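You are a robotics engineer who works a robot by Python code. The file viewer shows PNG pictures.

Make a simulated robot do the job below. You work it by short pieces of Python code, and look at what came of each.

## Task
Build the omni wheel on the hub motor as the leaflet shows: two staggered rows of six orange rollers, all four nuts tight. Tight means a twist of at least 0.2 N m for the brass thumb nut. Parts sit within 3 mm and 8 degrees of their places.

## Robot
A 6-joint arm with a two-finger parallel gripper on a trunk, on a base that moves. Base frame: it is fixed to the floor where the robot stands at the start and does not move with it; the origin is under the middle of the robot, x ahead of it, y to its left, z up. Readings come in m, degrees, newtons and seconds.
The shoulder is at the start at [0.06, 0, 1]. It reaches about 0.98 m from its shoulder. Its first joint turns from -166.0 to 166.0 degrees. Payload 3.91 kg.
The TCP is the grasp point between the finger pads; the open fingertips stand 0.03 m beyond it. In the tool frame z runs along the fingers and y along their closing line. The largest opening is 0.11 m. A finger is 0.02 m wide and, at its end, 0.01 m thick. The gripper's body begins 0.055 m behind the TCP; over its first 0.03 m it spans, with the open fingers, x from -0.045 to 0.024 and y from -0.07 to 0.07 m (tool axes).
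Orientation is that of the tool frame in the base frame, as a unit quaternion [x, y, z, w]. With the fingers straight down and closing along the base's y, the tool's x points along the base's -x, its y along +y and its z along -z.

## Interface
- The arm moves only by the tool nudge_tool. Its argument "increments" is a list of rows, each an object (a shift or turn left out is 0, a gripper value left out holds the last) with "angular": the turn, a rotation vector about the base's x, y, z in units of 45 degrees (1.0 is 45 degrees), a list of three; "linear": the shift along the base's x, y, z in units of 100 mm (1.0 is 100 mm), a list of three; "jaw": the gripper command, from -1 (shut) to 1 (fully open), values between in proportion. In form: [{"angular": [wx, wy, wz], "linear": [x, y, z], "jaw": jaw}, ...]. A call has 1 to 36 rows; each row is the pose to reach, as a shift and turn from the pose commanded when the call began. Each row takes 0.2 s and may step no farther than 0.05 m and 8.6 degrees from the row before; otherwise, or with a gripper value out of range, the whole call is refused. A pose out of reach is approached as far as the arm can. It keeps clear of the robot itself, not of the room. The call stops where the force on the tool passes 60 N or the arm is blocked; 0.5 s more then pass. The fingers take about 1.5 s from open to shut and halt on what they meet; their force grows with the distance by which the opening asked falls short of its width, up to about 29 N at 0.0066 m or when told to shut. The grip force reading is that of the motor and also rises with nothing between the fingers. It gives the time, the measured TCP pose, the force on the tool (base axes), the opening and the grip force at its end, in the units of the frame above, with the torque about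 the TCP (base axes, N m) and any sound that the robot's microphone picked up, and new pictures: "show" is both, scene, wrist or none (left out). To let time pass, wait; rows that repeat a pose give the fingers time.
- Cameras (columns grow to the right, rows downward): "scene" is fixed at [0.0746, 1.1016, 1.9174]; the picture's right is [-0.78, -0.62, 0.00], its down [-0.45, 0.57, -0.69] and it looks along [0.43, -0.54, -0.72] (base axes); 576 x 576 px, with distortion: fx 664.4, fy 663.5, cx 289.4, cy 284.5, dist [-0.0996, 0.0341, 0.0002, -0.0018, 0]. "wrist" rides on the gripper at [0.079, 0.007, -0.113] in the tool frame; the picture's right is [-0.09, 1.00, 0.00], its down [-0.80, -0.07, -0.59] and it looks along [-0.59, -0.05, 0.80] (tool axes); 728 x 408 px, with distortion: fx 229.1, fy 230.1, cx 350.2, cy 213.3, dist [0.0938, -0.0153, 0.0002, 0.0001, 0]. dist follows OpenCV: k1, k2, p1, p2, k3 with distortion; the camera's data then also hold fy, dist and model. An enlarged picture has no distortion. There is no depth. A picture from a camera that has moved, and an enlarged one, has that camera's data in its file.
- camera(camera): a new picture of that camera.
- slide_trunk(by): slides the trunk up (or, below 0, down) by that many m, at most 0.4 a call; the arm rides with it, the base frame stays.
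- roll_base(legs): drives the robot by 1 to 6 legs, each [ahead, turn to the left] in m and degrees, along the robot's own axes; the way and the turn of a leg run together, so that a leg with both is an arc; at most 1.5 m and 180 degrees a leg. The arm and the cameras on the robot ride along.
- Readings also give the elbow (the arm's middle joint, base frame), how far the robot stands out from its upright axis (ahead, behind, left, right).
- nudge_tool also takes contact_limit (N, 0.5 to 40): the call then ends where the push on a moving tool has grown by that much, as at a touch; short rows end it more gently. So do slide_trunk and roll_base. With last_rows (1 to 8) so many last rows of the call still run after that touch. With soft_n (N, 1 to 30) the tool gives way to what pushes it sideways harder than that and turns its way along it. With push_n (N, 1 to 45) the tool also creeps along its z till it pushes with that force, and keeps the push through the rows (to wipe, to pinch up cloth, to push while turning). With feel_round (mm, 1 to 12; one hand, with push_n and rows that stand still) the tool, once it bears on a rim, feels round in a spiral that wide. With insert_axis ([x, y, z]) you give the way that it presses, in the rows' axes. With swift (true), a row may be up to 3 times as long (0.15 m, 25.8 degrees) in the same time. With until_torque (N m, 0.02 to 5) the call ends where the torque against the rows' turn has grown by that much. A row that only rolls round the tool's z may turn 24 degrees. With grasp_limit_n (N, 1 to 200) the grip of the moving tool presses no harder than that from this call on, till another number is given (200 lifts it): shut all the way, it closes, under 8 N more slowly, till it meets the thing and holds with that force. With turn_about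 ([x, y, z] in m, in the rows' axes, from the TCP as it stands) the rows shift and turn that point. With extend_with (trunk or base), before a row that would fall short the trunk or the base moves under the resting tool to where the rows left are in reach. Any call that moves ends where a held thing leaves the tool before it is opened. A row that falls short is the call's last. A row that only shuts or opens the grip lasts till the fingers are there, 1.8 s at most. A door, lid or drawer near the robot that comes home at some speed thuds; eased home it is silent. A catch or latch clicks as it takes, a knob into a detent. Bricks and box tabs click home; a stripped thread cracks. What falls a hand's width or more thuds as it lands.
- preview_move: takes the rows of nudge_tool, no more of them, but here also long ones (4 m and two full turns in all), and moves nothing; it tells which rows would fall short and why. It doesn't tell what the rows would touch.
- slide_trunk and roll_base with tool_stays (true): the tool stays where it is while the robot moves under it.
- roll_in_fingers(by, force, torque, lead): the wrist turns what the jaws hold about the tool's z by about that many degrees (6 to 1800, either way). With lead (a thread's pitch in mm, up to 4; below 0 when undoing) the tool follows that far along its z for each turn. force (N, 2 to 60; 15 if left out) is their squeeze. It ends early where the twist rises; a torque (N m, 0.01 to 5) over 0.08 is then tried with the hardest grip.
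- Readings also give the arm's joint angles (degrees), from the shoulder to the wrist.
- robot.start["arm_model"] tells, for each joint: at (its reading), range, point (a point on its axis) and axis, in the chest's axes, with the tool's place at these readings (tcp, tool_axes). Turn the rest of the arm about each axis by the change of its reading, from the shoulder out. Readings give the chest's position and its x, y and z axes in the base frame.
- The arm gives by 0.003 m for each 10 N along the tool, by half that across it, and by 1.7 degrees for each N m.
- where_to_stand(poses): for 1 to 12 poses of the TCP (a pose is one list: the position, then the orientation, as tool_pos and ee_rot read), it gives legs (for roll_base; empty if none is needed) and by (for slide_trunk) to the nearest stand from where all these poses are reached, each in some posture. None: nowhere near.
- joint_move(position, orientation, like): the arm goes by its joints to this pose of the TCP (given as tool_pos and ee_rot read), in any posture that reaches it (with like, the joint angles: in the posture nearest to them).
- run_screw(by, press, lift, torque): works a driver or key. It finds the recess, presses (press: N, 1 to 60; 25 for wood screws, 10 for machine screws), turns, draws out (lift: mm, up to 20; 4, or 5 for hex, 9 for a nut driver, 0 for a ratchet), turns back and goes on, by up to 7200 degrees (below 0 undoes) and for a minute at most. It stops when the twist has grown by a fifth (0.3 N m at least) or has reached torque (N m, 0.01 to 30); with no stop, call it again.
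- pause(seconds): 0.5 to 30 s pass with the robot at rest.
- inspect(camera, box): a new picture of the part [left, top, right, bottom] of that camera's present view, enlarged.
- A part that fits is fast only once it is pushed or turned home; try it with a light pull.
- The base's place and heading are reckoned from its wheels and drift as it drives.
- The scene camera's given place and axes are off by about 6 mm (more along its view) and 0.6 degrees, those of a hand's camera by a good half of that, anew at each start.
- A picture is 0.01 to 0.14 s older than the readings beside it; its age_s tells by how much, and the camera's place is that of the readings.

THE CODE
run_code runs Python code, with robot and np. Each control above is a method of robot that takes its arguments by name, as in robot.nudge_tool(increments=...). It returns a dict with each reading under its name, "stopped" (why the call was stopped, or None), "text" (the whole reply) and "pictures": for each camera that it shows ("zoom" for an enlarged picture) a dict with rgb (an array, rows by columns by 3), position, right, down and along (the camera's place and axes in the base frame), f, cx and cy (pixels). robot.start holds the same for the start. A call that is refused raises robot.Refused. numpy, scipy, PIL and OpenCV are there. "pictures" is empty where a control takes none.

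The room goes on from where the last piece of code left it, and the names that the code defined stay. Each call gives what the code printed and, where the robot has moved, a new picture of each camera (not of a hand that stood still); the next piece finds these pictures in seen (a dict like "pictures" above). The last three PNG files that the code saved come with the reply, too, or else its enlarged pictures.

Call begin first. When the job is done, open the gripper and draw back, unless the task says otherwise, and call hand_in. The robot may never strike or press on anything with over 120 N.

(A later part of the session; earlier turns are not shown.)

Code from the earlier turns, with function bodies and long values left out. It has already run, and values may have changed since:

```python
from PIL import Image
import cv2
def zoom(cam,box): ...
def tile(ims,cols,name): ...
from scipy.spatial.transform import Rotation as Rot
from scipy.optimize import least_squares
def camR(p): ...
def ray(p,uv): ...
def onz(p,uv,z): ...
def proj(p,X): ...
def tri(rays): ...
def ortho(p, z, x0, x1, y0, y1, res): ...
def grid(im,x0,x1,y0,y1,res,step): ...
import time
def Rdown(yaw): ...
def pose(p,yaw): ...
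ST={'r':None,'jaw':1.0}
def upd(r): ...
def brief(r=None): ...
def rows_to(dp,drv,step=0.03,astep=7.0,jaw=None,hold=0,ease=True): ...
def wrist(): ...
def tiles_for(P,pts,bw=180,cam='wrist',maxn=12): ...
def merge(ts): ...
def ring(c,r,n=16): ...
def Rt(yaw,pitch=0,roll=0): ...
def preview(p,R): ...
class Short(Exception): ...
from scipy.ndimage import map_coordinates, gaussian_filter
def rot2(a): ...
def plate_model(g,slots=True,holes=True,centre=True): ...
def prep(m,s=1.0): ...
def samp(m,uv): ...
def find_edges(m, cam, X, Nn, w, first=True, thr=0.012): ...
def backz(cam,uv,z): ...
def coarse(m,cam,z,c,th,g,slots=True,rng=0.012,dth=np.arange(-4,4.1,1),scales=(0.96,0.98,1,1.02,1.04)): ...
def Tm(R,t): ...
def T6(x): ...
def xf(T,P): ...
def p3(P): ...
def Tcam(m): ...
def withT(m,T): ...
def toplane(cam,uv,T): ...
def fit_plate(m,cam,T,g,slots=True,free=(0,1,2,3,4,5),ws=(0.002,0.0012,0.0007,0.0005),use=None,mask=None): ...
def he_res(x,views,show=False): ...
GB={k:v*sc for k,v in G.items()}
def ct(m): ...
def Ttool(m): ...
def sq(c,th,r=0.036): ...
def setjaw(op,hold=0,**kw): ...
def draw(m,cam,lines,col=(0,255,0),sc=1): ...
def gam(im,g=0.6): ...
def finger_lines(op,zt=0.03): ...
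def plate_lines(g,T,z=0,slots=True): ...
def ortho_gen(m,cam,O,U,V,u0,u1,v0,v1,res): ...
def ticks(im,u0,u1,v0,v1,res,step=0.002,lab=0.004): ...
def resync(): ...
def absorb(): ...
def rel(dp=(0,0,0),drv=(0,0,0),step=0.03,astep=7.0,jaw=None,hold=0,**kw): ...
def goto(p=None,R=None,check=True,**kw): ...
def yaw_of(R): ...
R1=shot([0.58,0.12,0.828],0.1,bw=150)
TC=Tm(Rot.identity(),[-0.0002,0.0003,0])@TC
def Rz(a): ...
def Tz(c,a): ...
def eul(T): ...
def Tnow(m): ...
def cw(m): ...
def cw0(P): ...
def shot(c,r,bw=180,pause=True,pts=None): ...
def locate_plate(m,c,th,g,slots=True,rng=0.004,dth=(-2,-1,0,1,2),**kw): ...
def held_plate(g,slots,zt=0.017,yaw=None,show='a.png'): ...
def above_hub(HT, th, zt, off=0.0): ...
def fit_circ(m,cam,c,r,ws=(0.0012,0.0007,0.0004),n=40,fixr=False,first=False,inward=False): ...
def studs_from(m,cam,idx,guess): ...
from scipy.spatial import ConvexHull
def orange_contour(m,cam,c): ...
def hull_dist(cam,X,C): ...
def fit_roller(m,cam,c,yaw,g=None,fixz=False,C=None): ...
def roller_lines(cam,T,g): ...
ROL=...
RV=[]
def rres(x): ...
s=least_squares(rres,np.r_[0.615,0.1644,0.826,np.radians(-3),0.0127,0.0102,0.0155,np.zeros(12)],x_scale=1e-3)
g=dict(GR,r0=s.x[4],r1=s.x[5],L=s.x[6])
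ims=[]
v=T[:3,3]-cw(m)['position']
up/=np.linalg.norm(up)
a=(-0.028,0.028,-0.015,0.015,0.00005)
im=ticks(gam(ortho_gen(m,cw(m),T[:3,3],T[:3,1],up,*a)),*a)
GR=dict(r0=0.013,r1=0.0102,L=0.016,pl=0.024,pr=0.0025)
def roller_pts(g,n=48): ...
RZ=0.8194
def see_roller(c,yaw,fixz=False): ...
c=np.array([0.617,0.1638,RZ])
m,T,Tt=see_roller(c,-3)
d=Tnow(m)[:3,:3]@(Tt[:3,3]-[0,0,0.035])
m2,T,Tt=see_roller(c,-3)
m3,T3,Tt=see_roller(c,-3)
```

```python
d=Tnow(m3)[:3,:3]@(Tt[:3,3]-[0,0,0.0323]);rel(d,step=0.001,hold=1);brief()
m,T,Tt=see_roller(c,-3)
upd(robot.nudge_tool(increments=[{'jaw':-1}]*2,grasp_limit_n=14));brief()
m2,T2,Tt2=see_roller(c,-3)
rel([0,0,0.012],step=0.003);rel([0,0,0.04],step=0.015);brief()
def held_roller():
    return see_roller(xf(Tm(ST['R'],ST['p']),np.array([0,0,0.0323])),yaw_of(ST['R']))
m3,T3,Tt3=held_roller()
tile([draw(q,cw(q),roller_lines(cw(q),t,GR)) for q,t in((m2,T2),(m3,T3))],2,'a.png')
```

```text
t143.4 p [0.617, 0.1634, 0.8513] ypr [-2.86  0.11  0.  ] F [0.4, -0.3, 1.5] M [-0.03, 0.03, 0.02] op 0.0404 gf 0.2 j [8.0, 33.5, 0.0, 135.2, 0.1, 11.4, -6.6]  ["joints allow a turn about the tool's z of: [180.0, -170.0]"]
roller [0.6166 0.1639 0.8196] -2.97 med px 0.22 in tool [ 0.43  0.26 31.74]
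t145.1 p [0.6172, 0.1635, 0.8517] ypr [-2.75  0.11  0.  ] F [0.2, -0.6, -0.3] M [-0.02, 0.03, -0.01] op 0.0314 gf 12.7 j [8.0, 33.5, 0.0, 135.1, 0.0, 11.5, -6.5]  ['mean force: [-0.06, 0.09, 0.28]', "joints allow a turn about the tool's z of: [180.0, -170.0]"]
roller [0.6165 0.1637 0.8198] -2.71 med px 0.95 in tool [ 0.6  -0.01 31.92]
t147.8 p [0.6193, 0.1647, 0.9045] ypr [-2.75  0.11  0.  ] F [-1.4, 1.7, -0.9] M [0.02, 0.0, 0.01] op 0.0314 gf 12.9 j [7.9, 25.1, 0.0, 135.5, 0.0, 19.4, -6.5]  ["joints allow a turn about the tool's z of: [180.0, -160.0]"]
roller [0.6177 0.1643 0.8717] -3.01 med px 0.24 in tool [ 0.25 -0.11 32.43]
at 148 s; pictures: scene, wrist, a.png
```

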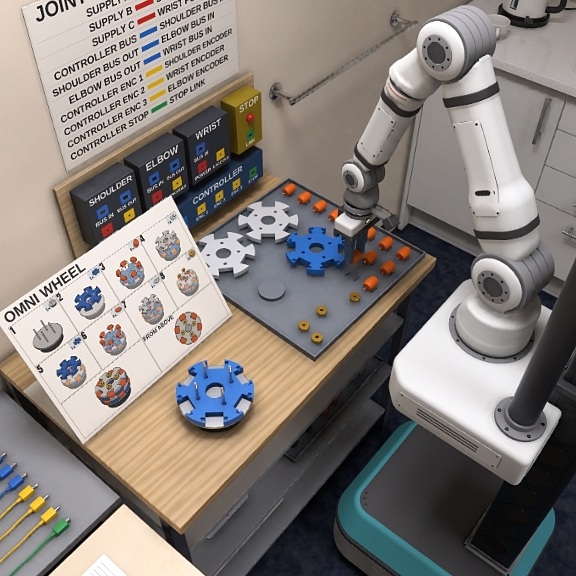

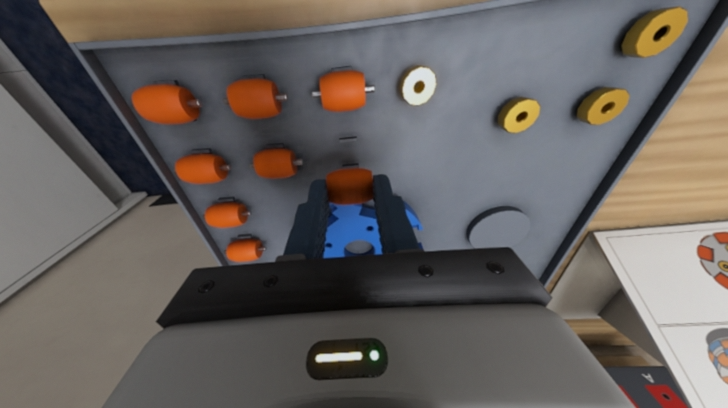

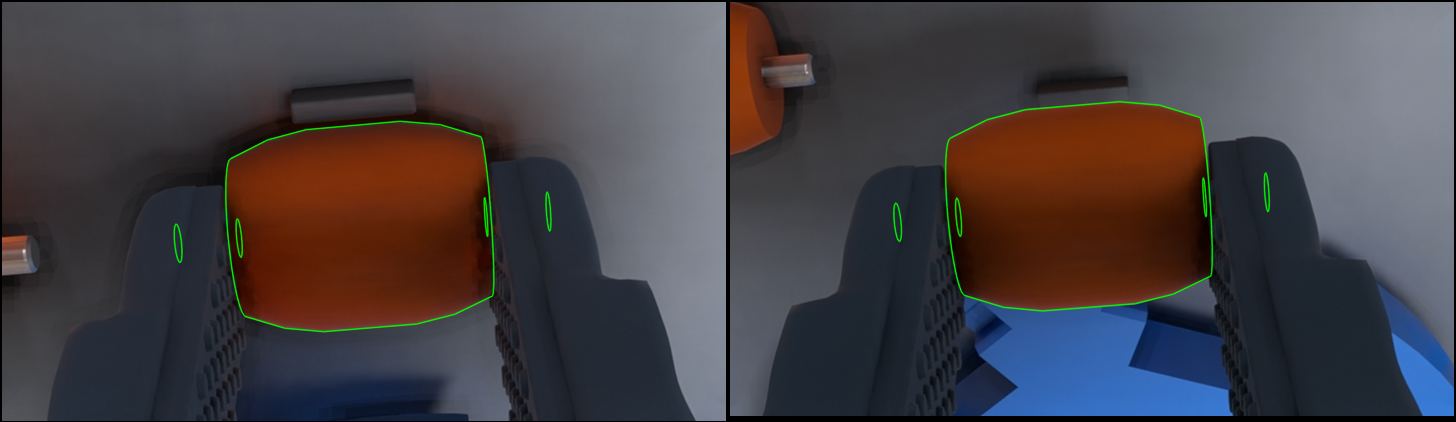

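```python
PL1=np.array([0.6232,0.6215,0.8596]);TH1=-108.8
def wrap(a): return (a+180)%360-180
def fold(phi):
    y=wrap(phi); return y-180 if y>90 else (y+180 if y<-90 else y)
def pocket(PL,phi,h=0): return PL+np.array([0.064*np.cos(np.radians(phi)),0.064*np.sin(np.radians(phi)),h])
def quiet(f,*a,**k):
    import io,contextlib
    with contextlib.redirect_stdout(io.StringIO()): return f(*a,**k)
def roller_error(PL,TH,phi,RT):
    m=shot(PL,0.078,bw=180)
    T,Tt=quiet(locate_plate,m,PL,TH,GB,rng=0.003,dth=(-1,0,1))
    q=xf(np.linalg.inv(T),xf(Tnow(m),RT))            # roller centre in the plate frame
    a=np.radians(phi-TH); q2=np.r_[rot2(-a)@q[:2],q[2]]
    e=np.array([q2[0]-0.064,q2[1],q2[2]]); dyaw=wrap(2*(yaw_of(Rot.from_matrix(Tnow(m)[:3,:3]))-(eul(T)[0]+phi-TH)))/2
    print('  plate',T[:3,3],np.round(eul(T),2),'| roller radial, axial, height mm',np.round(e*1000,2),'yaw',round(dyaw,2))
    ew=np.r_[rot2(np.radians(phi))@e[:2],e[2]]
    return m,T,e,ew,dyaw
def carry_to(PL,phi,RT,h=0.020,zs=0.975):
    R=Rt(fold(phi)); p=pocket(PL,phi,h)-R.apply(RT)
    c0=ST['cp'].copy(); goto([c0[0],c0[1],zs],step=0.025)
    if c0[0]>0.72: goto([0.68,0.30,zs],step=0.035)
    goto([p[0],p[1],zs],R,step=0.035); goto(p+[0,0,0.012],R,step=0.02); goto(p,R,step=0.006)
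RT=np.array([0.0004,-0.0001,0.0322]);phi=11.2
carry_to(PL1,phi,RT);brief()
m,T,e,ew,dy=roller_error(PL1,TH1,phi,RT)
rel([-ew[0],-ew[1],0.0135-ew[2]],[0,0,-dy],step=0.002,hold=1)
m,T,e,ew,dy=roller_error(PL1,TH1,phi,RT)
Image.fromarray(draw(m,cw(m),plate_lines(GB,T))).save('a.png')
```

```text
t154.4 p [0.6862, 0.6339, 0.9115] ypr [10.78 -0.24 -0.09] F [-1.1, -0.3, 0.3] M [0.02, -0.03, 0.01] op 0.0314 gf 13.0 j [-45.5, 44.6, 0.0, 91.5, -0.2, 43.8, 33.4]  ["joints allow a turn about the tool's z of: [140.0, -200.0]"]
  plate [0.6238 0.6209 0.8587] [-108.71   -0.04    0.07] | roller radial, axial, height mm [-0.13  0.47 20.62] yaw -0.41
  plate [0.6237 0.6197 0.8597] [-108.75   -0.02    0.05] | roller radial, axial, height mm [-0.22  0.39 13.29] yaw 0.08
at 157 s; pictures: scene, wrist, a.png
```

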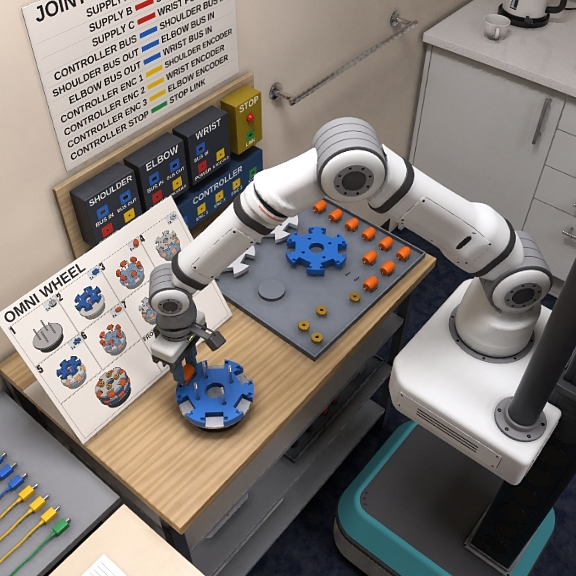

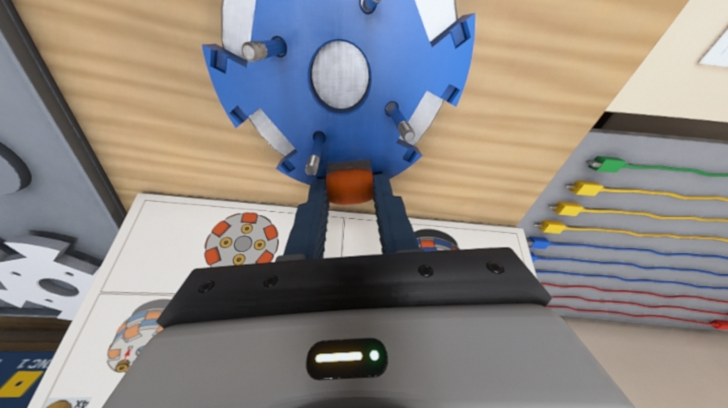

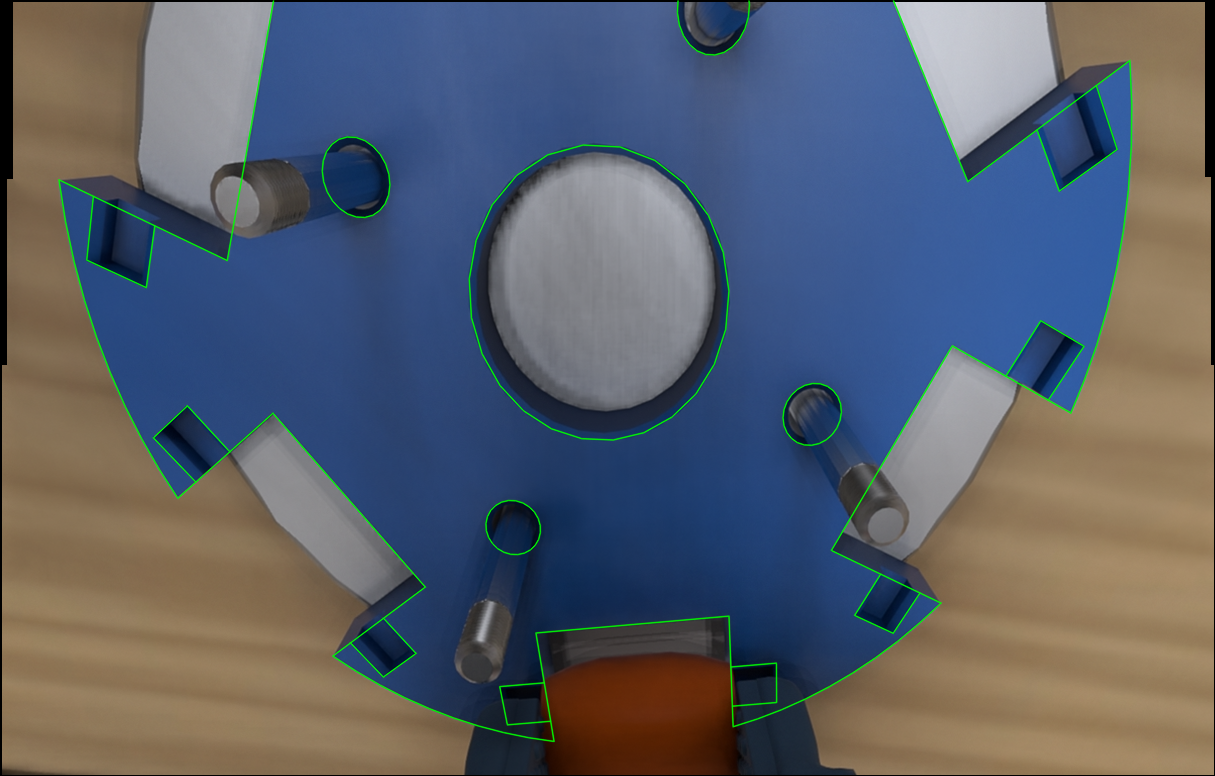

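```python
rel([-ew[0],-ew[1],0],step=0.001)
r=rel([0,0,0.005-ew[2]],step=0.001,contact_limit=3);brief()
m,T,e,ew,dy=roller_error(PL1,TH1,phi,RT)
if not r['stopped'] and abs(e[0])<0.0008 and abs(e[1])<0.0008:
    r=rel([-ew[0],-ew[1],-0.0040-ew[2]],step=0.0006,contact_limit=3);brief()
    m,T,e,ew,dy=roller_error(PL1,TH1,phi,RT)
m3,T3,Tt3=held_roller()
Image.fromarray(gam(m3['rgb'])).save('a.png')
```

```text
t159.2 p [0.6869, 0.6324, 0.897] ypr [11.36 -0.35 -0.08] F [0.4, -0.3, -0.6] M [0.0, -0.01, 0.01] op 0.0314 gf 12.9 j [-45.4, 46.0, 0.0, 91.7, -0.2, 42.3, 32.8]  ["joints allow a turn about the tool's z of: [140.0, -200.0]"]
  plate [0.6238 0.6211 0.8591] [-108.72    0.16   -0.09] | roller radial, axial, height mm [ 0.09 -0.82  5.69] yaw 0.08
roller [0.6875 0.633  0.8638] 11.2 med px 0.35 in tool [-0.22 -0.08 33.11]
at 160 s; pictures: scene, wrist, a.png
```

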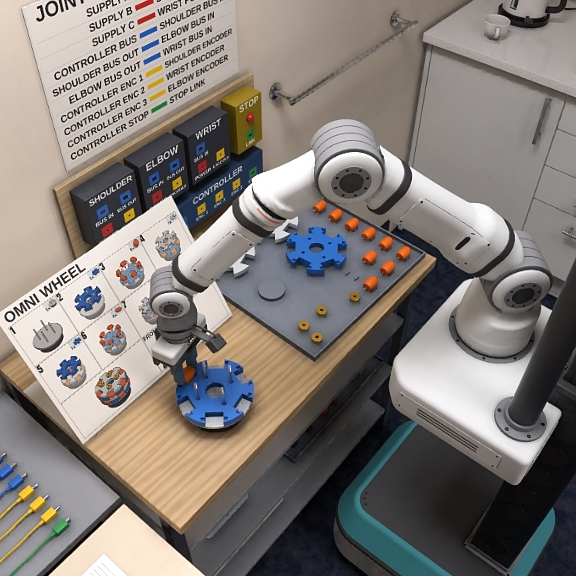

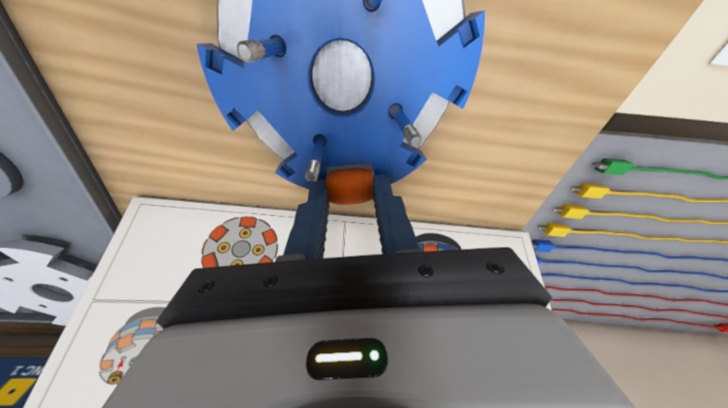

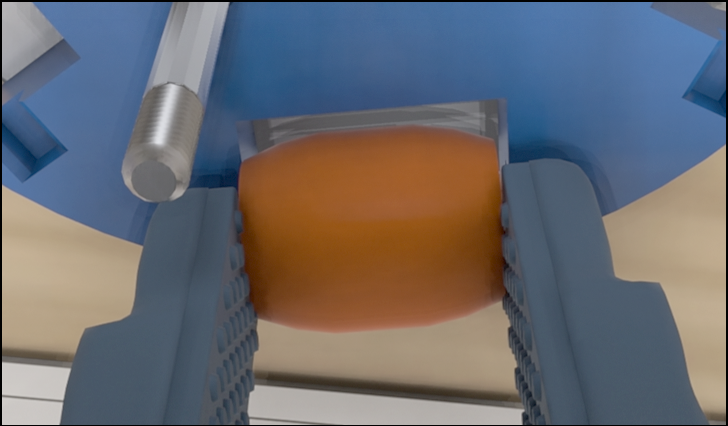

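```python
r=rel([-0.6*ew[0],-0.6*ew[1],0],step=0.001,hold=1)
m,T,e,ew,dy=roller_error(PL1,TH1,phi,RT)
r=rel([0,0,-0.0042-ew[2]],step=0.0006,contact_limit=3);brief()
m,T,e,ew,dy=roller_error(PL1,TH1,phi,RT)
m3,T3,Tt3=held_roller()
Image.fromarray(gam(m3['rgb'])).save('a.png')
```

```text
plate [0.6234 0.6208 0.8588] [-108.71    0.09   -0.01] | roller radial, axial, height mm [-0.23  0.16  5.4 ] yaw 0.08
t164.6 p [0.6863, 0.6339, 0.8871] ypr [11.36 -0.35 -0.08] F [-0.9, -0.4, 2.7] M [-0.06, 0.05, 0.0] op 0.0314 gf 13.3 j [-45.5, 46.8, 0.0, 91.6, -0.3, 41.5, 33.0]  ["joints allow a turn about the tool's z of: [140.0, -200.0]"]
  plate [0.6234 0.6214 0.8582] [-108.73    0.13    0.02] | roller radial, axial, height mm [-0.32 -0.06 -2.96] yaw 0.07
roller [0.6864 0.6339 0.8543] 10.99 med px 0.62 in tool [-0.09 -0.12 32.92]
at 166 s; pictures: scene, wrist, a.png
```

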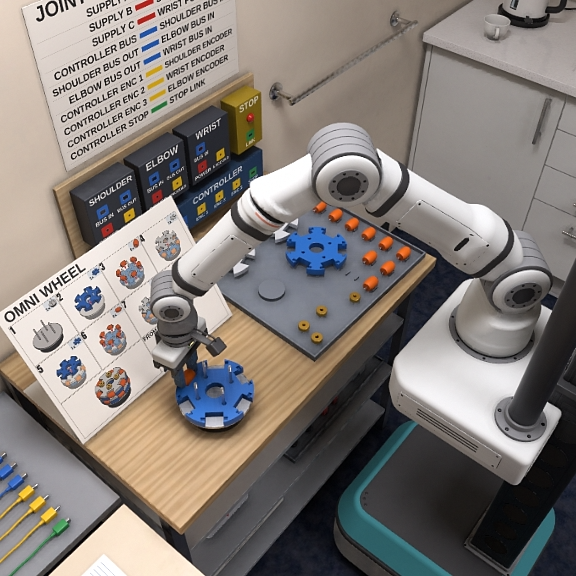

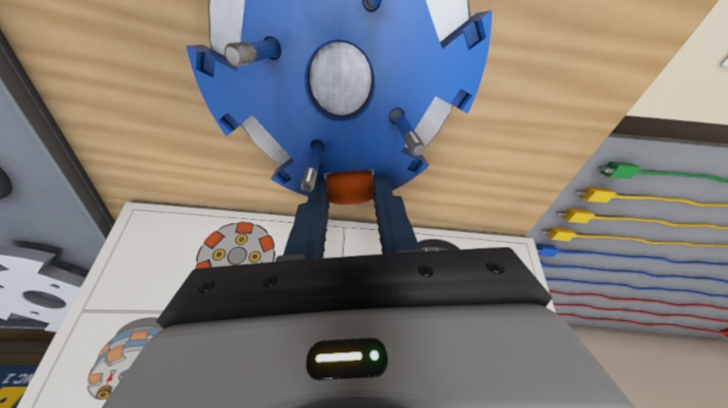

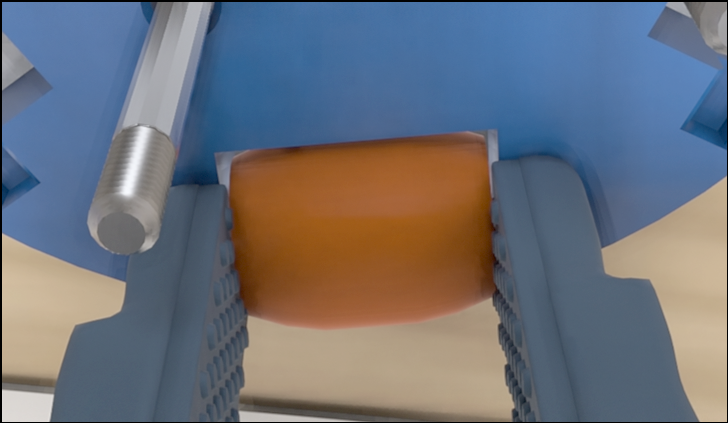

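```python
rel([0,0,0.0008],step=0.001)
setjaw(0.040,1);brief()
rel([0,0,0.015],step=0.005);rel([0,0,0.02],step=0.01)
m=shot(pocket(PL1,phi),0.035,bw=130)
Image.fromarray(gam(m['rgb'])).save('a.png')
Image.fromarray(zoom('scene',[170,350,260,440])['rgb']).save('b.png')
```

```text
t166.7 p [0.6865, 0.634, 0.8868] ypr [11.36 -0.35 -0.08] F [0.4, 0.3, 0.4] M [0.01, -0.01, -0.03] op 0.0401 gf 0.1 j [-45.5, 46.9, 0.0, 91.6, -0.3, 41.5, 33.0]  ['mean force: [-0.22, -0.06, 0.43]', "joints allow a turn about the tool's z of: [140.0, -200.0]"]
at 169 s; pictures: scene, wrist, a.png, b.png
```

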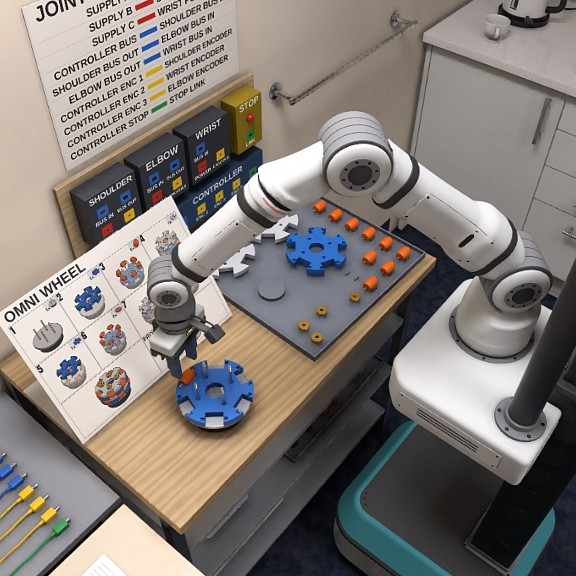

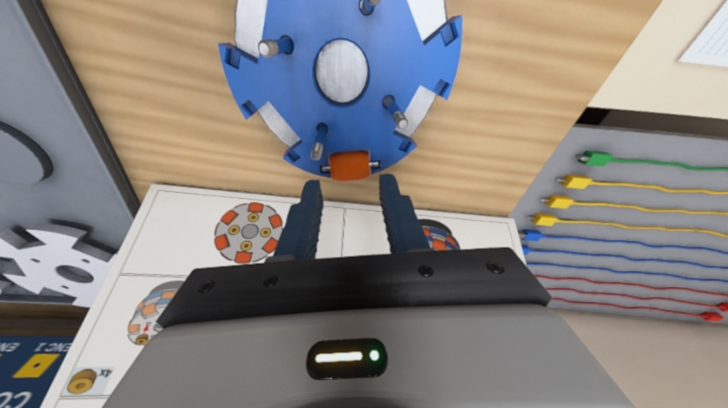

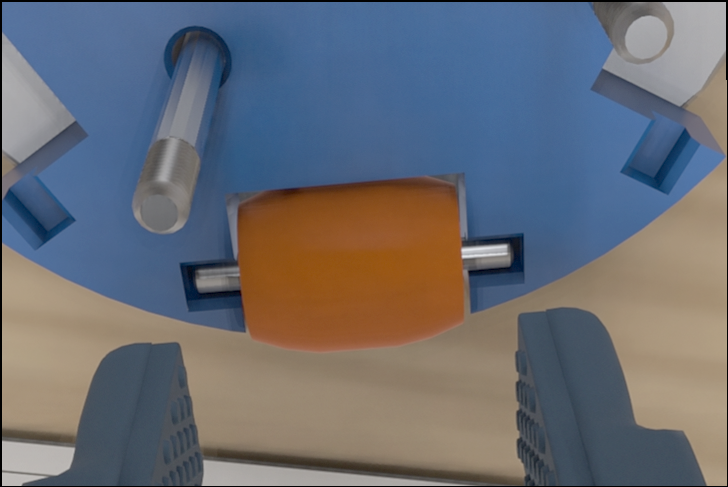

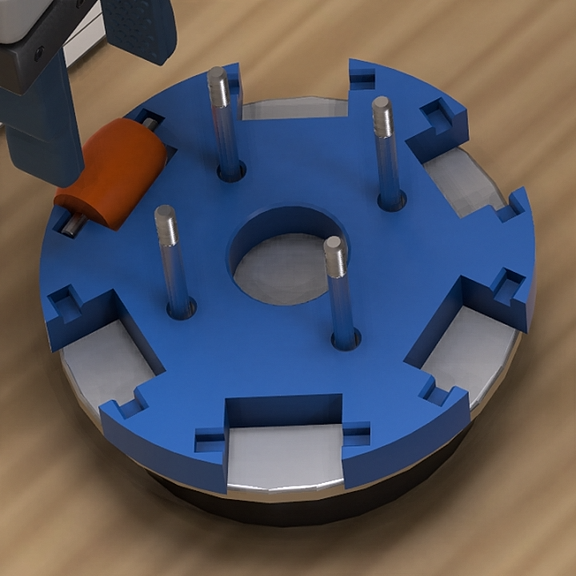

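```python
AM=robot.start['arm_model']
def fk(j):
    T=Tm(np.array(AM['tool_axes']).T,AM['tcp'])
    for i in range(6,-1,-1):
        if i==2: continue
        ax=np.array(AM['axis'][i]);R=Rot.from_rotvec(ax/np.linalg.norm(ax)*np.radians(j[i]-AM['at'][i])).as_matrix();p=np.array(AM['point'][i]);T=Tm(R,p-R@p)@T
    return T
def ik(p,R,chest=None,j0=None):
    Tc=Tm(np.array(ST['r']['chest axes']).T,ST['r']['chest position'] if chest is None else chest)
    def res(j):
        T=Tc@fk(j);return np.r_[(T[:3,3]-p)*10,(Rot.from_matrix(T[:3,:3])*R.inv()).as_rotvec()]
    return np.round(least_squares(res,j0 if j0 is not None else [0,30,0,115,0,35,0]).x,1)
print(ik(ST['p'],ST['R']),ST['r']['joint angles'])
ROLW=[]
for u in ROL[:6]:
    q=backz(cw(R1),proj(cw(R1),[u[0],u[1],0.828]),RZ)[0];ROLW.append(q);print(q)
for cz in (1.10,1.07,1.05,1.03):
    print(cz,[tuple(ik(np.array(p),Rt(-3),[0.2015,0.2236,cz])[[3,5]]) for p in ([0.565,0.166,0.8517],[0.565,0.166,0.90],[0.57,0.222,0.84],[0.565,0.37,0.84],[0.92,0.016,0.8517])])
```

```text
[-45.5  43.5   0.   91.7  -0.4  44.6  33. ] [-45.5, 43.5, 0.0, 91.4, -0.3, 45.0, 32.9]
[0.6179 0.1632 0.8194]
[0.6144 0.0951 0.8194]
[0.6113 0.0277 0.8194]
[0.5656 0.1658 0.8194]
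[0.5621 0.098  0.8194]
[0.559  0.0303 0.8194]
1.1 [(np.float64(143.9), np.float64(4.8)), (np.float64(144.4), np.float64(13.4)), (np.float64(143.6), np.float64(2.8)), (np.float64(138.9), np.float64(6.5)), (np.float64(-42.2), np.float64(108.4))]
1.07 [(np.float64(144.4), np.float64(10.0)), (np.float64(144.1), np.float64(19.1)), (np.float64(144.3), np.float64(7.9)), (np.float64(139.5), np.float64(11.2)), (np.float64(65.0), np.float64(55.0))]
1.05 [(np.float64(144.4), np.float64(13.7)), (np.float64(143.6), np.float64(23.0)), (np.float64(144.4), np.float64(11.5)), (np.float64(139.6), np.float64(14.5)), (np.float64(65.0), np.float64(56.7))]
1.03 [(np.float64(144.2), np.float64(17.5)), (np.float64(142.9), np.float64(27.0)), (np.float64(144.4), np.float64(15.3)), (np.float64(139.6), np.float64(17.9)), (np.float64(64.9), np.float64(58.4))]
at 169 s; pictures: none, as the robot has not moved
```

```python
goto([0.64,0.60,1.07],Rt(0),step=0.03)
upd(robot.slide_trunk(by=-0.07));resync();brief();print(ST['r']['chest position'])
def pick_roller(c,yaw=-3,zs=0.975):
    c=np.array(c,float); c0=ST['cp'].copy()
    if c0[2]<zs-0.002: goto([c0[0],c0[1],zs],step=0.025)
    if c[0]>0.70 and c0[1]>0.4: goto([0.68,0.30,zs],Rt(yaw),step=0.04,jaw=0.042/0.055-1)
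    goto([c[0],c[1],zs-0.02],Rt(yaw),step=0.04,jaw=0.042/0.055-1)
    goto([c[0],c[1],RZ+0.075],step=0.025);goto([c[0],c[1],RZ+0.054],step=0.007)
    m,T,Tt=see_roller(c,yaw)
    assert np.linalg.norm(T[:2,3]-c[:2])<0.008 and abs(T[2,3]-RZ)<0.003 and abs(wrap(eul(T)[0]-yaw))<5
    d=Tnow(m)[:3,:3]@(Tt[:3,3]-[0,0,0.046]);rel(d,step=0.003)
    m,T,Tt=see_roller(T[:3,3],yaw); assert abs(Tt[1,3])<0.002
    d=Tnow(m)[:3,:3]@(Tt[:3,3]-[0,0,0.0357]);d[:2]*=0.6;rel(d,step=0.003,contact_limit=4)
    m,T,Tt=see_roller(T[:3,3],yaw); assert not ST['r']['stopped']
    d=Tnow(m)[:3,:3]@(Tt[:3,3]-[0,0,0.0321]);d[:2]*=0.5;rel(d,step=0.001,hold=1)
    m,T,Tt=see_roller(T[:3,3],yaw)
    if Tt[2,3]>0.0328:
        rel([0,0,-(Tt[2,3]-0.0321)],step=0.001,hold=1);m,T,Tt=see_roller(T[:3,3],yaw)
    upd(robot.nudge_tool(increments=[{'jaw':-1}]*2,grasp_limit_n=14));op=ST['r']['opening'];assert 0.030<op<0.033,op
    rel([0,0,0.012],step=0.003);rel([0,0,0.04],step=0.015)
    m3,T3,Tt3=held_roller();print('opening',op,ST['r']['opening'],'force',ST['r']['grasp_force'])
    q=Tt3[:3,3]; assert abs(q[2]-0.0325)<0.002 and abs(q[0])<0.002
    # the line of sight is exact, the depth less so: take the depth from both measurements
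    zz=0.5*(q[2]+max(Tt[2,3],0.0317))+0.0001; o=TC[:3,3]; RT=o+(q-o)*(zz-o[2])/(q[2]-o[2]); print('RT',RT*1000)
    return RT
def place_roller(PL,TH,phi,RT,zs=0.975):
    carry_to(PL,phi,RT,zs=zs); assert 0.030<ST['r']['opening']<0.033
    m,T,e,ew,dy=roller_error(PL,TH,phi,RT); assert abs(e[2]-0.02)<0.003
    rel([-0.8*ew[0],-0.8*ew[1],0.0125-ew[2]],[0,0,-0.7*dy],step=0.002,hold=1)
    for i in range(5):
        m,T,e,ew,dy=roller_error(PL,TH,phi,RT)
        if abs(e[0])<0.0005 and abs(e[1])<0.00045: break
        rel([-0.55*ew[0],-0.55*ew[1],0],step=0.001,hold=1)
    else: raise Short('not aligned')
    r=rel([0,0,0.0045-ew[2]],step=0.001,contact_limit=3)
    if r['stopped']: brief(); raise Short('touched early')
    for i in range(4):
        m,T,e,ew,dy=roller_error(PL,TH,phi,RT)
        if abs(e[0])<0.0005 and abs(e[1])<0.0006: break
        rel([-0.5*ew[0],-0.5*ew[1],0],step=0.001,hold=1)
    r=rel([0,0,-0.0038-ew[2]],step=0.0007,contact_limit=3);print('  F',r['ft_force'],bool(r['stopped']))
    m,T,e,ew,dy=roller_error(PL,TH,phi,RT)
    if e[2]>-0.0018: raise Short('not seated')
    if r['ft_force'][2]>1.5: rel([0,0,0.0006],step=0.001)
    setjaw(0.040,1); rel([0,0,0.015],step=0.005);rel([0,0,0.02],step=0.01)
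    m=shot(pocket(PL,phi),0.033,bw=130); return gam(m['rgb'])
RT=pick_roller(ROLW[3]);brief()
im=place_roller(PL1,TH1,191.2,RT)
Image.fromarray(im).save('a.png')
```

```text
t172.0 p [0.6394, 0.5992, 1.0016] ypr [0.11 0.11 0.23] F [0.8, 0.4, 0.3] M [-0.02, 0.01, 0.0] op 0.0401 gf 0.1 j [-46.1, 25.0, 0.0, 97.8, 0.3, 57.1, 44.5]  
[0.2017, 0.224, 1.0287]
roller [0.5655 0.1658 0.819 ] -3.2 med px 0.22 in tool [ 0.04  0.84 53.72]
roller [0.5648 0.1662 0.8194] -3.04 med px 0.24 in tool [ 0.16  0.45 46.18]
roller [0.5649 0.1661 0.8193] -3.09 med px 0.36 in tool [-0.69  0.3  36.07]
roller [0.5662 0.1659 0.8199] -2.86 med px 0.29 in tool [-0.28  0.27 32.33]
roller [0.5658 0.166  0.8703] -3.11 med px 0.21 in tool [-0.35 -0.1  32.38]
opening 0.031 0.031 force 14.1
RT [-0.3967 -0.1064 32.4551]
t186.4 p [0.5657, 0.1668, 0.9025] ypr [-2.75  0.01 -0.23] F [0.3, 0.9, 0.4] M [-0.01, -0.02, 0.01] op 0.031 gf 14.1 j [8.9, 9.3, 0.0, 142.6, -0.4, 28.1, -7.0]  ['mean force: [0.03, 0.32, -0.09]']
  plate [0.6239 0.6203 0.8596] [-108.74    0.38   -0.08] | roller radial, axial, height mm [ 0.36 -0.67 20.48] yaw -0.38
  plate [0.6236 0.6202 0.8585] [-108.76   -0.02    0.04] | roller radial, axial, height mm [ 0.51 -0.71 13.22] yaw 0.06
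  plate [0.6236 0.6203 0.8599] [-108.73    0.3    -0.01] | roller radial, axial, height mm [-0.04  0.25 12.67] yaw 0.16
  plate [0.6234 0.6198 0.8585] [-108.77    0.36   -0.07] | roller radial, axial, height mm [-0.58  0.01  4.2 ] yaw 0.16
  plate [0.6242 0.6202 0.8589] [-108.82   -0.04    0.04] | roller radial, axial, height mm [0.28 0.27 4.35] yaw 0.07
  F [-0.9, -0.6, -0.2] False
  plate [0.6244 0.6208 0.8595] [-108.72   -0.34    0.04] | roller radial, axial, height mm [ 0.17 -0.08 -2.96] yaw 0.15
at 206 s; pictures: scene, wrist, a.png
```

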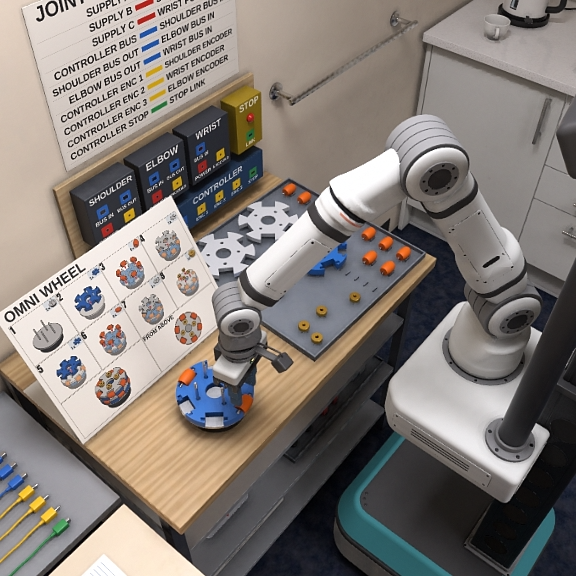

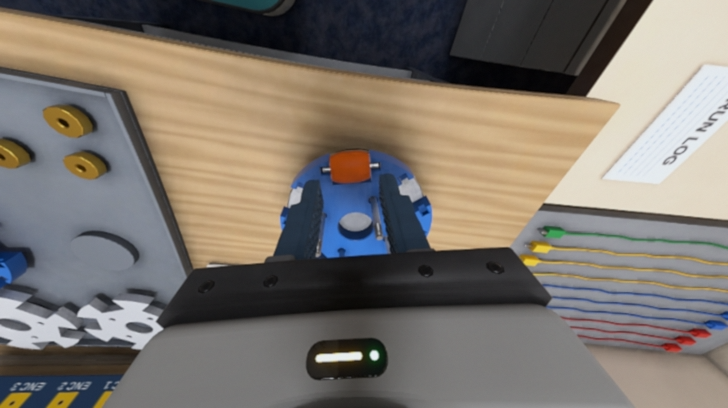

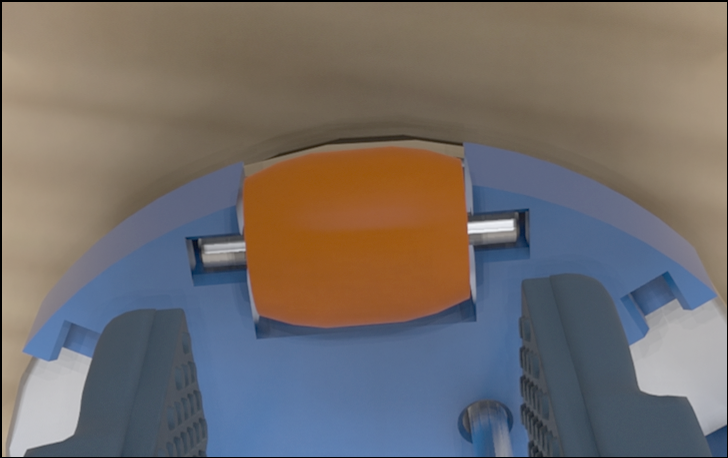

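```python
def fold(phi):
    y=wrap(phi); return y if -112<=y<=145 else wrap(y+180)
def roller_error(PL,TH,phi,RT):
    m=shot(PL,0.078,bw=180)
    T,Tt=quiet(locate_plate,m,PL,TH,GB,rng=0.003,dth=(-1,0,1),free=(0,1,2,3,4,5) if abs(wrap(fold(phi)-phi))<1 else (0,1,2,5))
    q=xf(np.linalg.inv(T),xf(Tnow(m),RT))
    a=np.radians(phi-TH); q2=np.r_[rot2(-a)@q[:2],q[2]]
    e=np.array([q2[0]-0.064,q2[1],q2[2]]); dyaw=wrap(2*(yaw_of(Rot.from_matrix(Tnow(m)[:3,:3]))-(eul(T)[0]+phi-TH)))/2
    print('  plate',T[:3,3],np.round(eul(T),2),'| roller r,a,h mm',np.round(e*1000,2),'yaw',round(dyaw,2))
    ew=np.r_[rot2(np.radians(phi))@e[:2],e[2]]
    return m,T,e,ew,dyaw
PL1=np.array([0.6237,0.6207,0.8593]);TH1=-108.75
t0=time.time();ims=[]
for c,phi in ((ROLW[4],71.25),(ROLW[1],-48.75)):
    RT=pick_roller(c);ims.append(place_roller(PL1,TH1,phi,RT))
tile(ims,2,'a.png');print(time.time()-t0)
```

```text
roller [0.5622 0.0996 0.8197] -2.87 med px 0.23 in tool [ 0.26  0.66 54.99]
roller [0.5612 0.099  0.8197] -2.86 med px 0.28 in tool [-0.34 -0.22 45.7 ]
roller [0.5615 0.0991 0.8186] -3.03 med px 0.22 in tool [ 0.21  0.32 35.42]
roller [0.5622 0.0995 0.819 ] -2.23 med px 0.22 in tool [ 0.15  0.75 32.  ]
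roller [0.5628 0.0985 0.8712] -3.02 med px 0.78 in tool [-0.47 -0.15 32.39]
opening 0.0314 0.0314 force 11.8
RT [-0.4135 -0.1452 32.292 ]
  plate [0.6236 0.6206 0.8576] [-108.76    0.     -0.2 ] | roller r,a,h mm [ 0.24  0.03 20.1 ] yaw -0.05
  plate [0.6229 0.6206 0.8594] [-108.92    0.03   -0.17] | roller r,a,h mm [-0.16  0.24 12.35] yaw -0.05
  plate [0.6222 0.6207 0.8591] [-108.91    0.15   -0.04] | roller r,a,h mm [ 0.62 -0.26  4.89] yaw -0.05
  plate [0.623  0.6209 0.8586] [-108.87   -0.     -0.1 ] | roller r,a,h mm [-0.64 -0.65  4.58] yaw -0.05
  plate [0.6235 0.6209 0.8594] [-108.86    0.03   -0.15] | roller r,a,h mm [0.01 0.09 4.25] yaw -0.06
  F [0.4, 0.9, -0.6] False
  plate [0.6233 0.6211 0.8595] [-108.79    0.06   -0.07] | roller r,a,h mm [-0.07  0.1  -3.15] yaw -0.05
roller [0.6131 0.0964 0.8193] -3.01 med px 0.23 in tool [ 0.68  1.44 54.22]
roller [0.6142 0.0963 0.82  ] -2.94 med px 0.26 in tool [-0.27 -0.04 46.15]
roller [0.6142 0.0969 0.8191] -3.01 med px 0.2 in tool [ 0.05  0.01 35.67]
roller [0.6138 0.097  0.8184] -2.99 med px 0.21 in tool [ 0.29  0.01 32.16]
roller [0.6136 0.097  0.8712] -3.15 med px 0.18 in tool [ 0.29 -0.13 32.32]
opening 0.0314 0.0314 force 14.7
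RT [ 0.2827 -0.1316 32.3428]
  plate [0.6232 0.6204 0.8596] [-108.94    0.03    0.14] | roller r,a,h mm [ 0.78  0.06 20.65] yaw 0.45
  plate [0.6238 0.6211 0.8591] [-108.92   -0.04    0.1 ] | roller r,a,h mm [-0.02 -0.08 12.17] yaw 0.14
  plate [0.6234 0.6203 0.8597] [-108.98    0.12    0.14] | roller r,a,h mm [ 0.07 -0.04  4.35] yaw 0.15
  F [-0.7, -0.7, 0.7] True
  plate [0.6229 0.6207 0.8591] [-108.97    0.04    0.15] | roller r,a,h mm [-0.19  0.32 -3.26] yaw 0.14
138.8147165775299
at 275 s; pictures: scene, wrist, a.png
```

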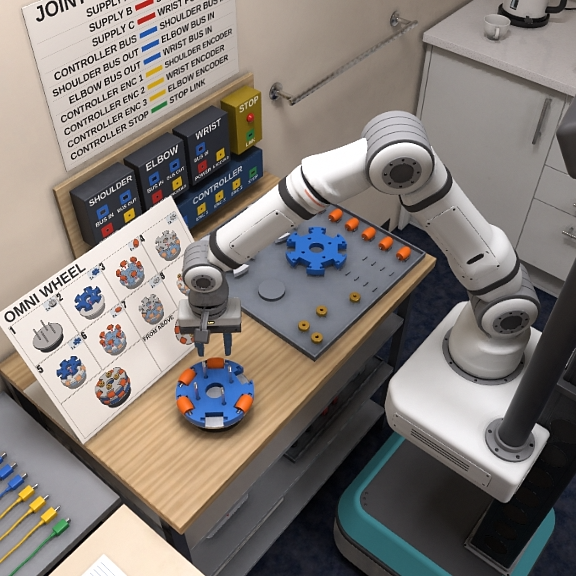

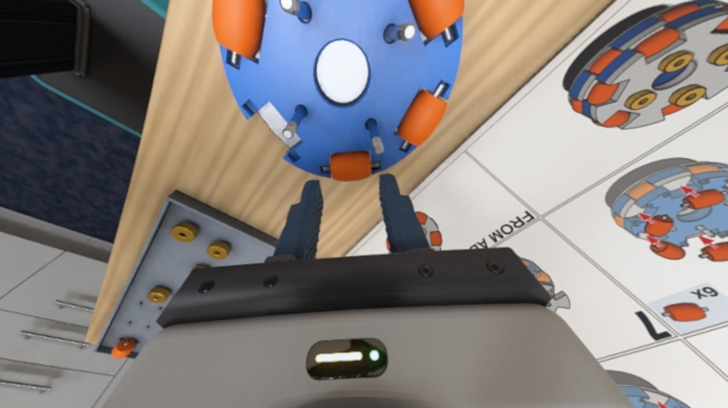

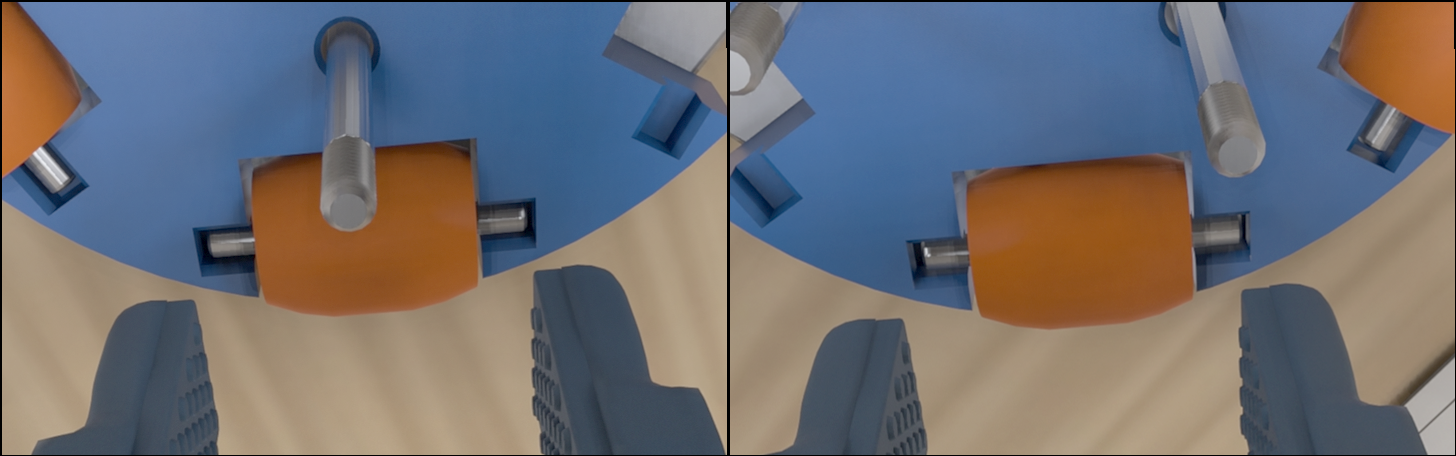

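```python
goto([ST['cp'][0],ST['cp'][1],0.975],step=0.025)
goto([0.60,0.05,0.96],Rt(-3),step=0.04);goto([0.575,0.06,0.89],Rt(-3),step=0.02)
m=shot([0.555,0.01,0.815],0.04,bw=130);brief()
Image.fromarray(gam(m['rgb'])).save('a.png');WALL=m
Zs=zoom('scene',[385,225,445,285]);Image.fromarray(Zs['rgb']).save('b.png')
```

```text
t281.3 p [0.5745, 0.0604, 0.8892] ypr [-3.55  0.12 -0.11] F [-0.2, 0.1, 0.1] M [-0.03, 0.01, -0.02] op 0.0402 gf 0.1 j [25.9, 15.7, 0.0, 136.0, 0.0, 28.2, -23.8]  ['mean force: [0.16, -0.12, 0.13]']
at 281 s; pictures: scene, wrist, a.png, b.png
```

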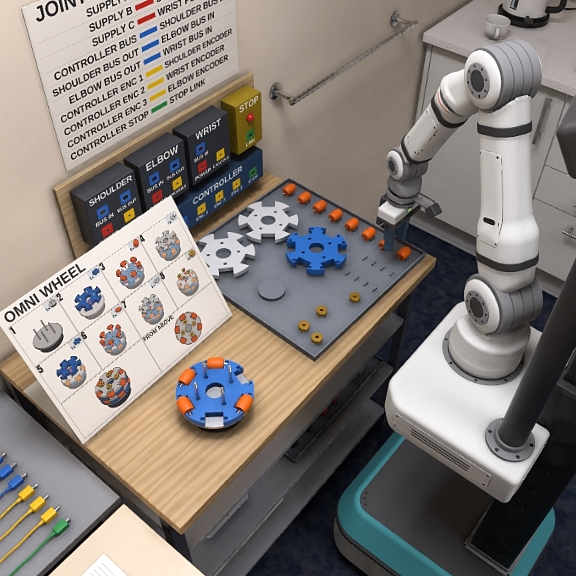

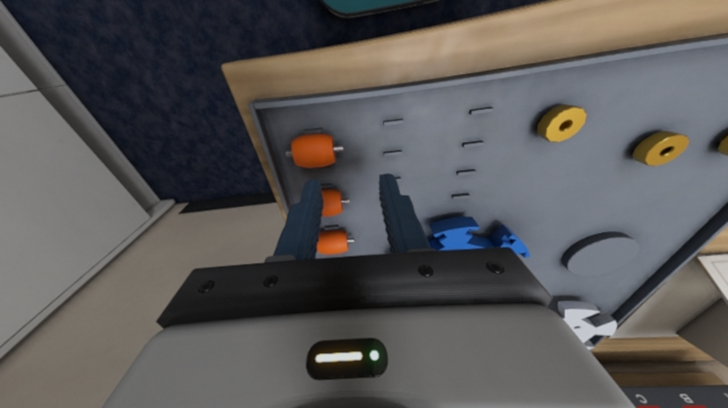

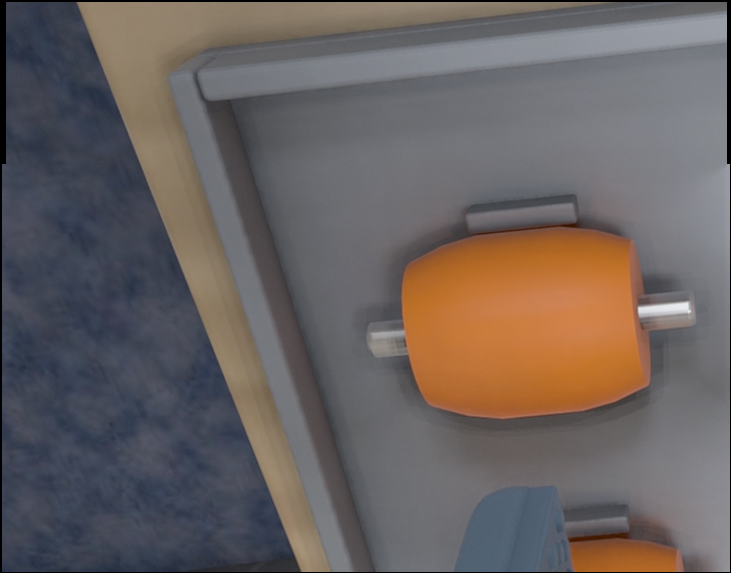

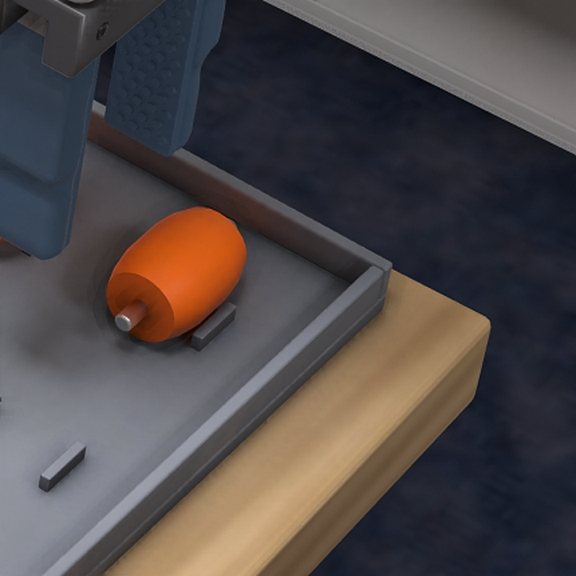

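```python
cam=cw(WALL);f0=backz(cam,np.array([[232,103.],[372,570]]),0.8064);print(f0)
o,d=ray(cam,(290,370));n=np.cross(f0[1]-f0[0],[0,0,1]);X=o+d*((f0[0]-o)@n)/(d@n);print('rim top inner',X)
assert X[2]<0.820
ims=[]
for c,phi in (([0.5585,0.0318,RZ],131.25),([0.6105,0.029,RZ],-108.75)):
    RT=pick_roller(c);ims.append(place_roller(PL1,TH1,phi,RT))
goto([ST['cp'][0],ST['cp'][1],0.975],step=0.025);goto([0.635,0.62,0.965],Rt(-18.8))
m=shot(PL1,0.08,bw=150);T,Tt=locate_plate(m,PL1,TH1,GB)
tile(ims,2,'a.png');Image.fromarray(m['rgb']).save('b.png')
```

```text
[[ 0.5248 -0.0027  0.8064]
 [ 0.6022 -0.0072  0.8064]]
rim top inner [ 0.5609 -0.0048  0.8154]
roller [0.5587 0.0335 0.8199] -2.9 med px 0.24 in tool [ 0.08  1.71 54.69]
roller [0.5587 0.0333 0.8183] -2.95 med px 0.27 in tool [ 0.13  0.31 46.16]
roller [0.5587 0.0326 0.8195] -2.92 med px 0.23 in tool [-0.27 -0.45 35.61]
roller [0.5598 0.0338 0.8199] -3.01 med px 0.21 in tool [-0.08 -0.41 32.  ]
roller [0.5591 0.033  0.8704] -3.05 med px 0.58 in tool [-0.17 -0.13 32.23]
opening 0.0312 0.0312 force 11.6
RT [-0.1579 -0.1299 32.218 ]
  plate [0.6233 0.6211 0.8596] [-108.94   -0.16   -0.06] | roller r,a,h mm [-0.67  0.09 20.59] yaw 0.22
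  plate [0.6228 0.6202 0.8597] [-108.87   -0.1    -0.15] | roller r,a,h mm [ 0.33 -0.47 12.88] yaw 0.2
  plate [0.6241 0.6214 0.8594] [-108.89   -0.09    0.01] | roller r,a,h mm [ 0.4   0.38 12.58] yaw 0.21
  plate [0.6239 0.6215 0.859 ] [-108.9    -0.01   -0.01] | roller r,a,h mm [0.37 0.3  4.6 ] yaw 0.2
  F [0.3, 0.5, 2.1] False
  plate [0.6235 0.6211 0.8588] [-109.01   -0.03   -0.15] | roller r,a,h mm [ 0.31  0.58 -3.21] yaw 0.21
roller [0.6109 0.0317 0.8189] -3.07 med px 0.22 in tool [ 0.18  1.85 54.42]
roller [0.6098 0.0304 0.8201] -2.88 med px 0.25 in tool [-1.23  0.14 45.64]
roller [0.6108 0.0301 0.8195] -2.92 med px 0.19 in tool [ 0.22  0.06 35.64]
roller [0.6103 0.0308 0.8203] -2.99 med px 0.19 in tool [ 0.47  0.08 32.87]
roller [0.6105 0.0312 0.8198] -2.96 med px 0.21 in tool [ 0.51  0.09 31.81]
roller [0.6103 0.0301 0.8707] -2.95 med px 0.72 in tool [ 0.4 -0.1 32.1]
opening 0.0313 0.0313 force 13.4
RT [ 0.4253 -0.0977 32.0557]
  plate [0.6232 0.6206 0.8591] [-108.76   -0.16    0.15] | roller r,a,h mm [ 0.    0.36 20.69] yaw 0.12
  plate [0.6227 0.6205 0.859 ] [-108.93    0.01    0.07] | roller r,a,h mm [ 0.33  0.14 12.31] yaw 0.11
  plate [0.623  0.6203 0.8595] [-108.75   -0.09    0.18] | roller r,a,h mm [0.44 0.08 4.28] yaw 0.11
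  F [-0.4, 0.1, 1.8] False
  plate [0.6239 0.6207 0.8587] [-108.71   -0.11    0.15] | roller r,a,h mm [ 0.35  0.12 -3.03] yaw 0.09
plate world [0.6234 0.621  0.8586] [-108.7904    0.1063    0.0285] n 490 med 0.042 in tool mm [ 11.7741  -2.6434 106.2844]
at 356 s; pictures: scene, wrist, a.png, b.png
```

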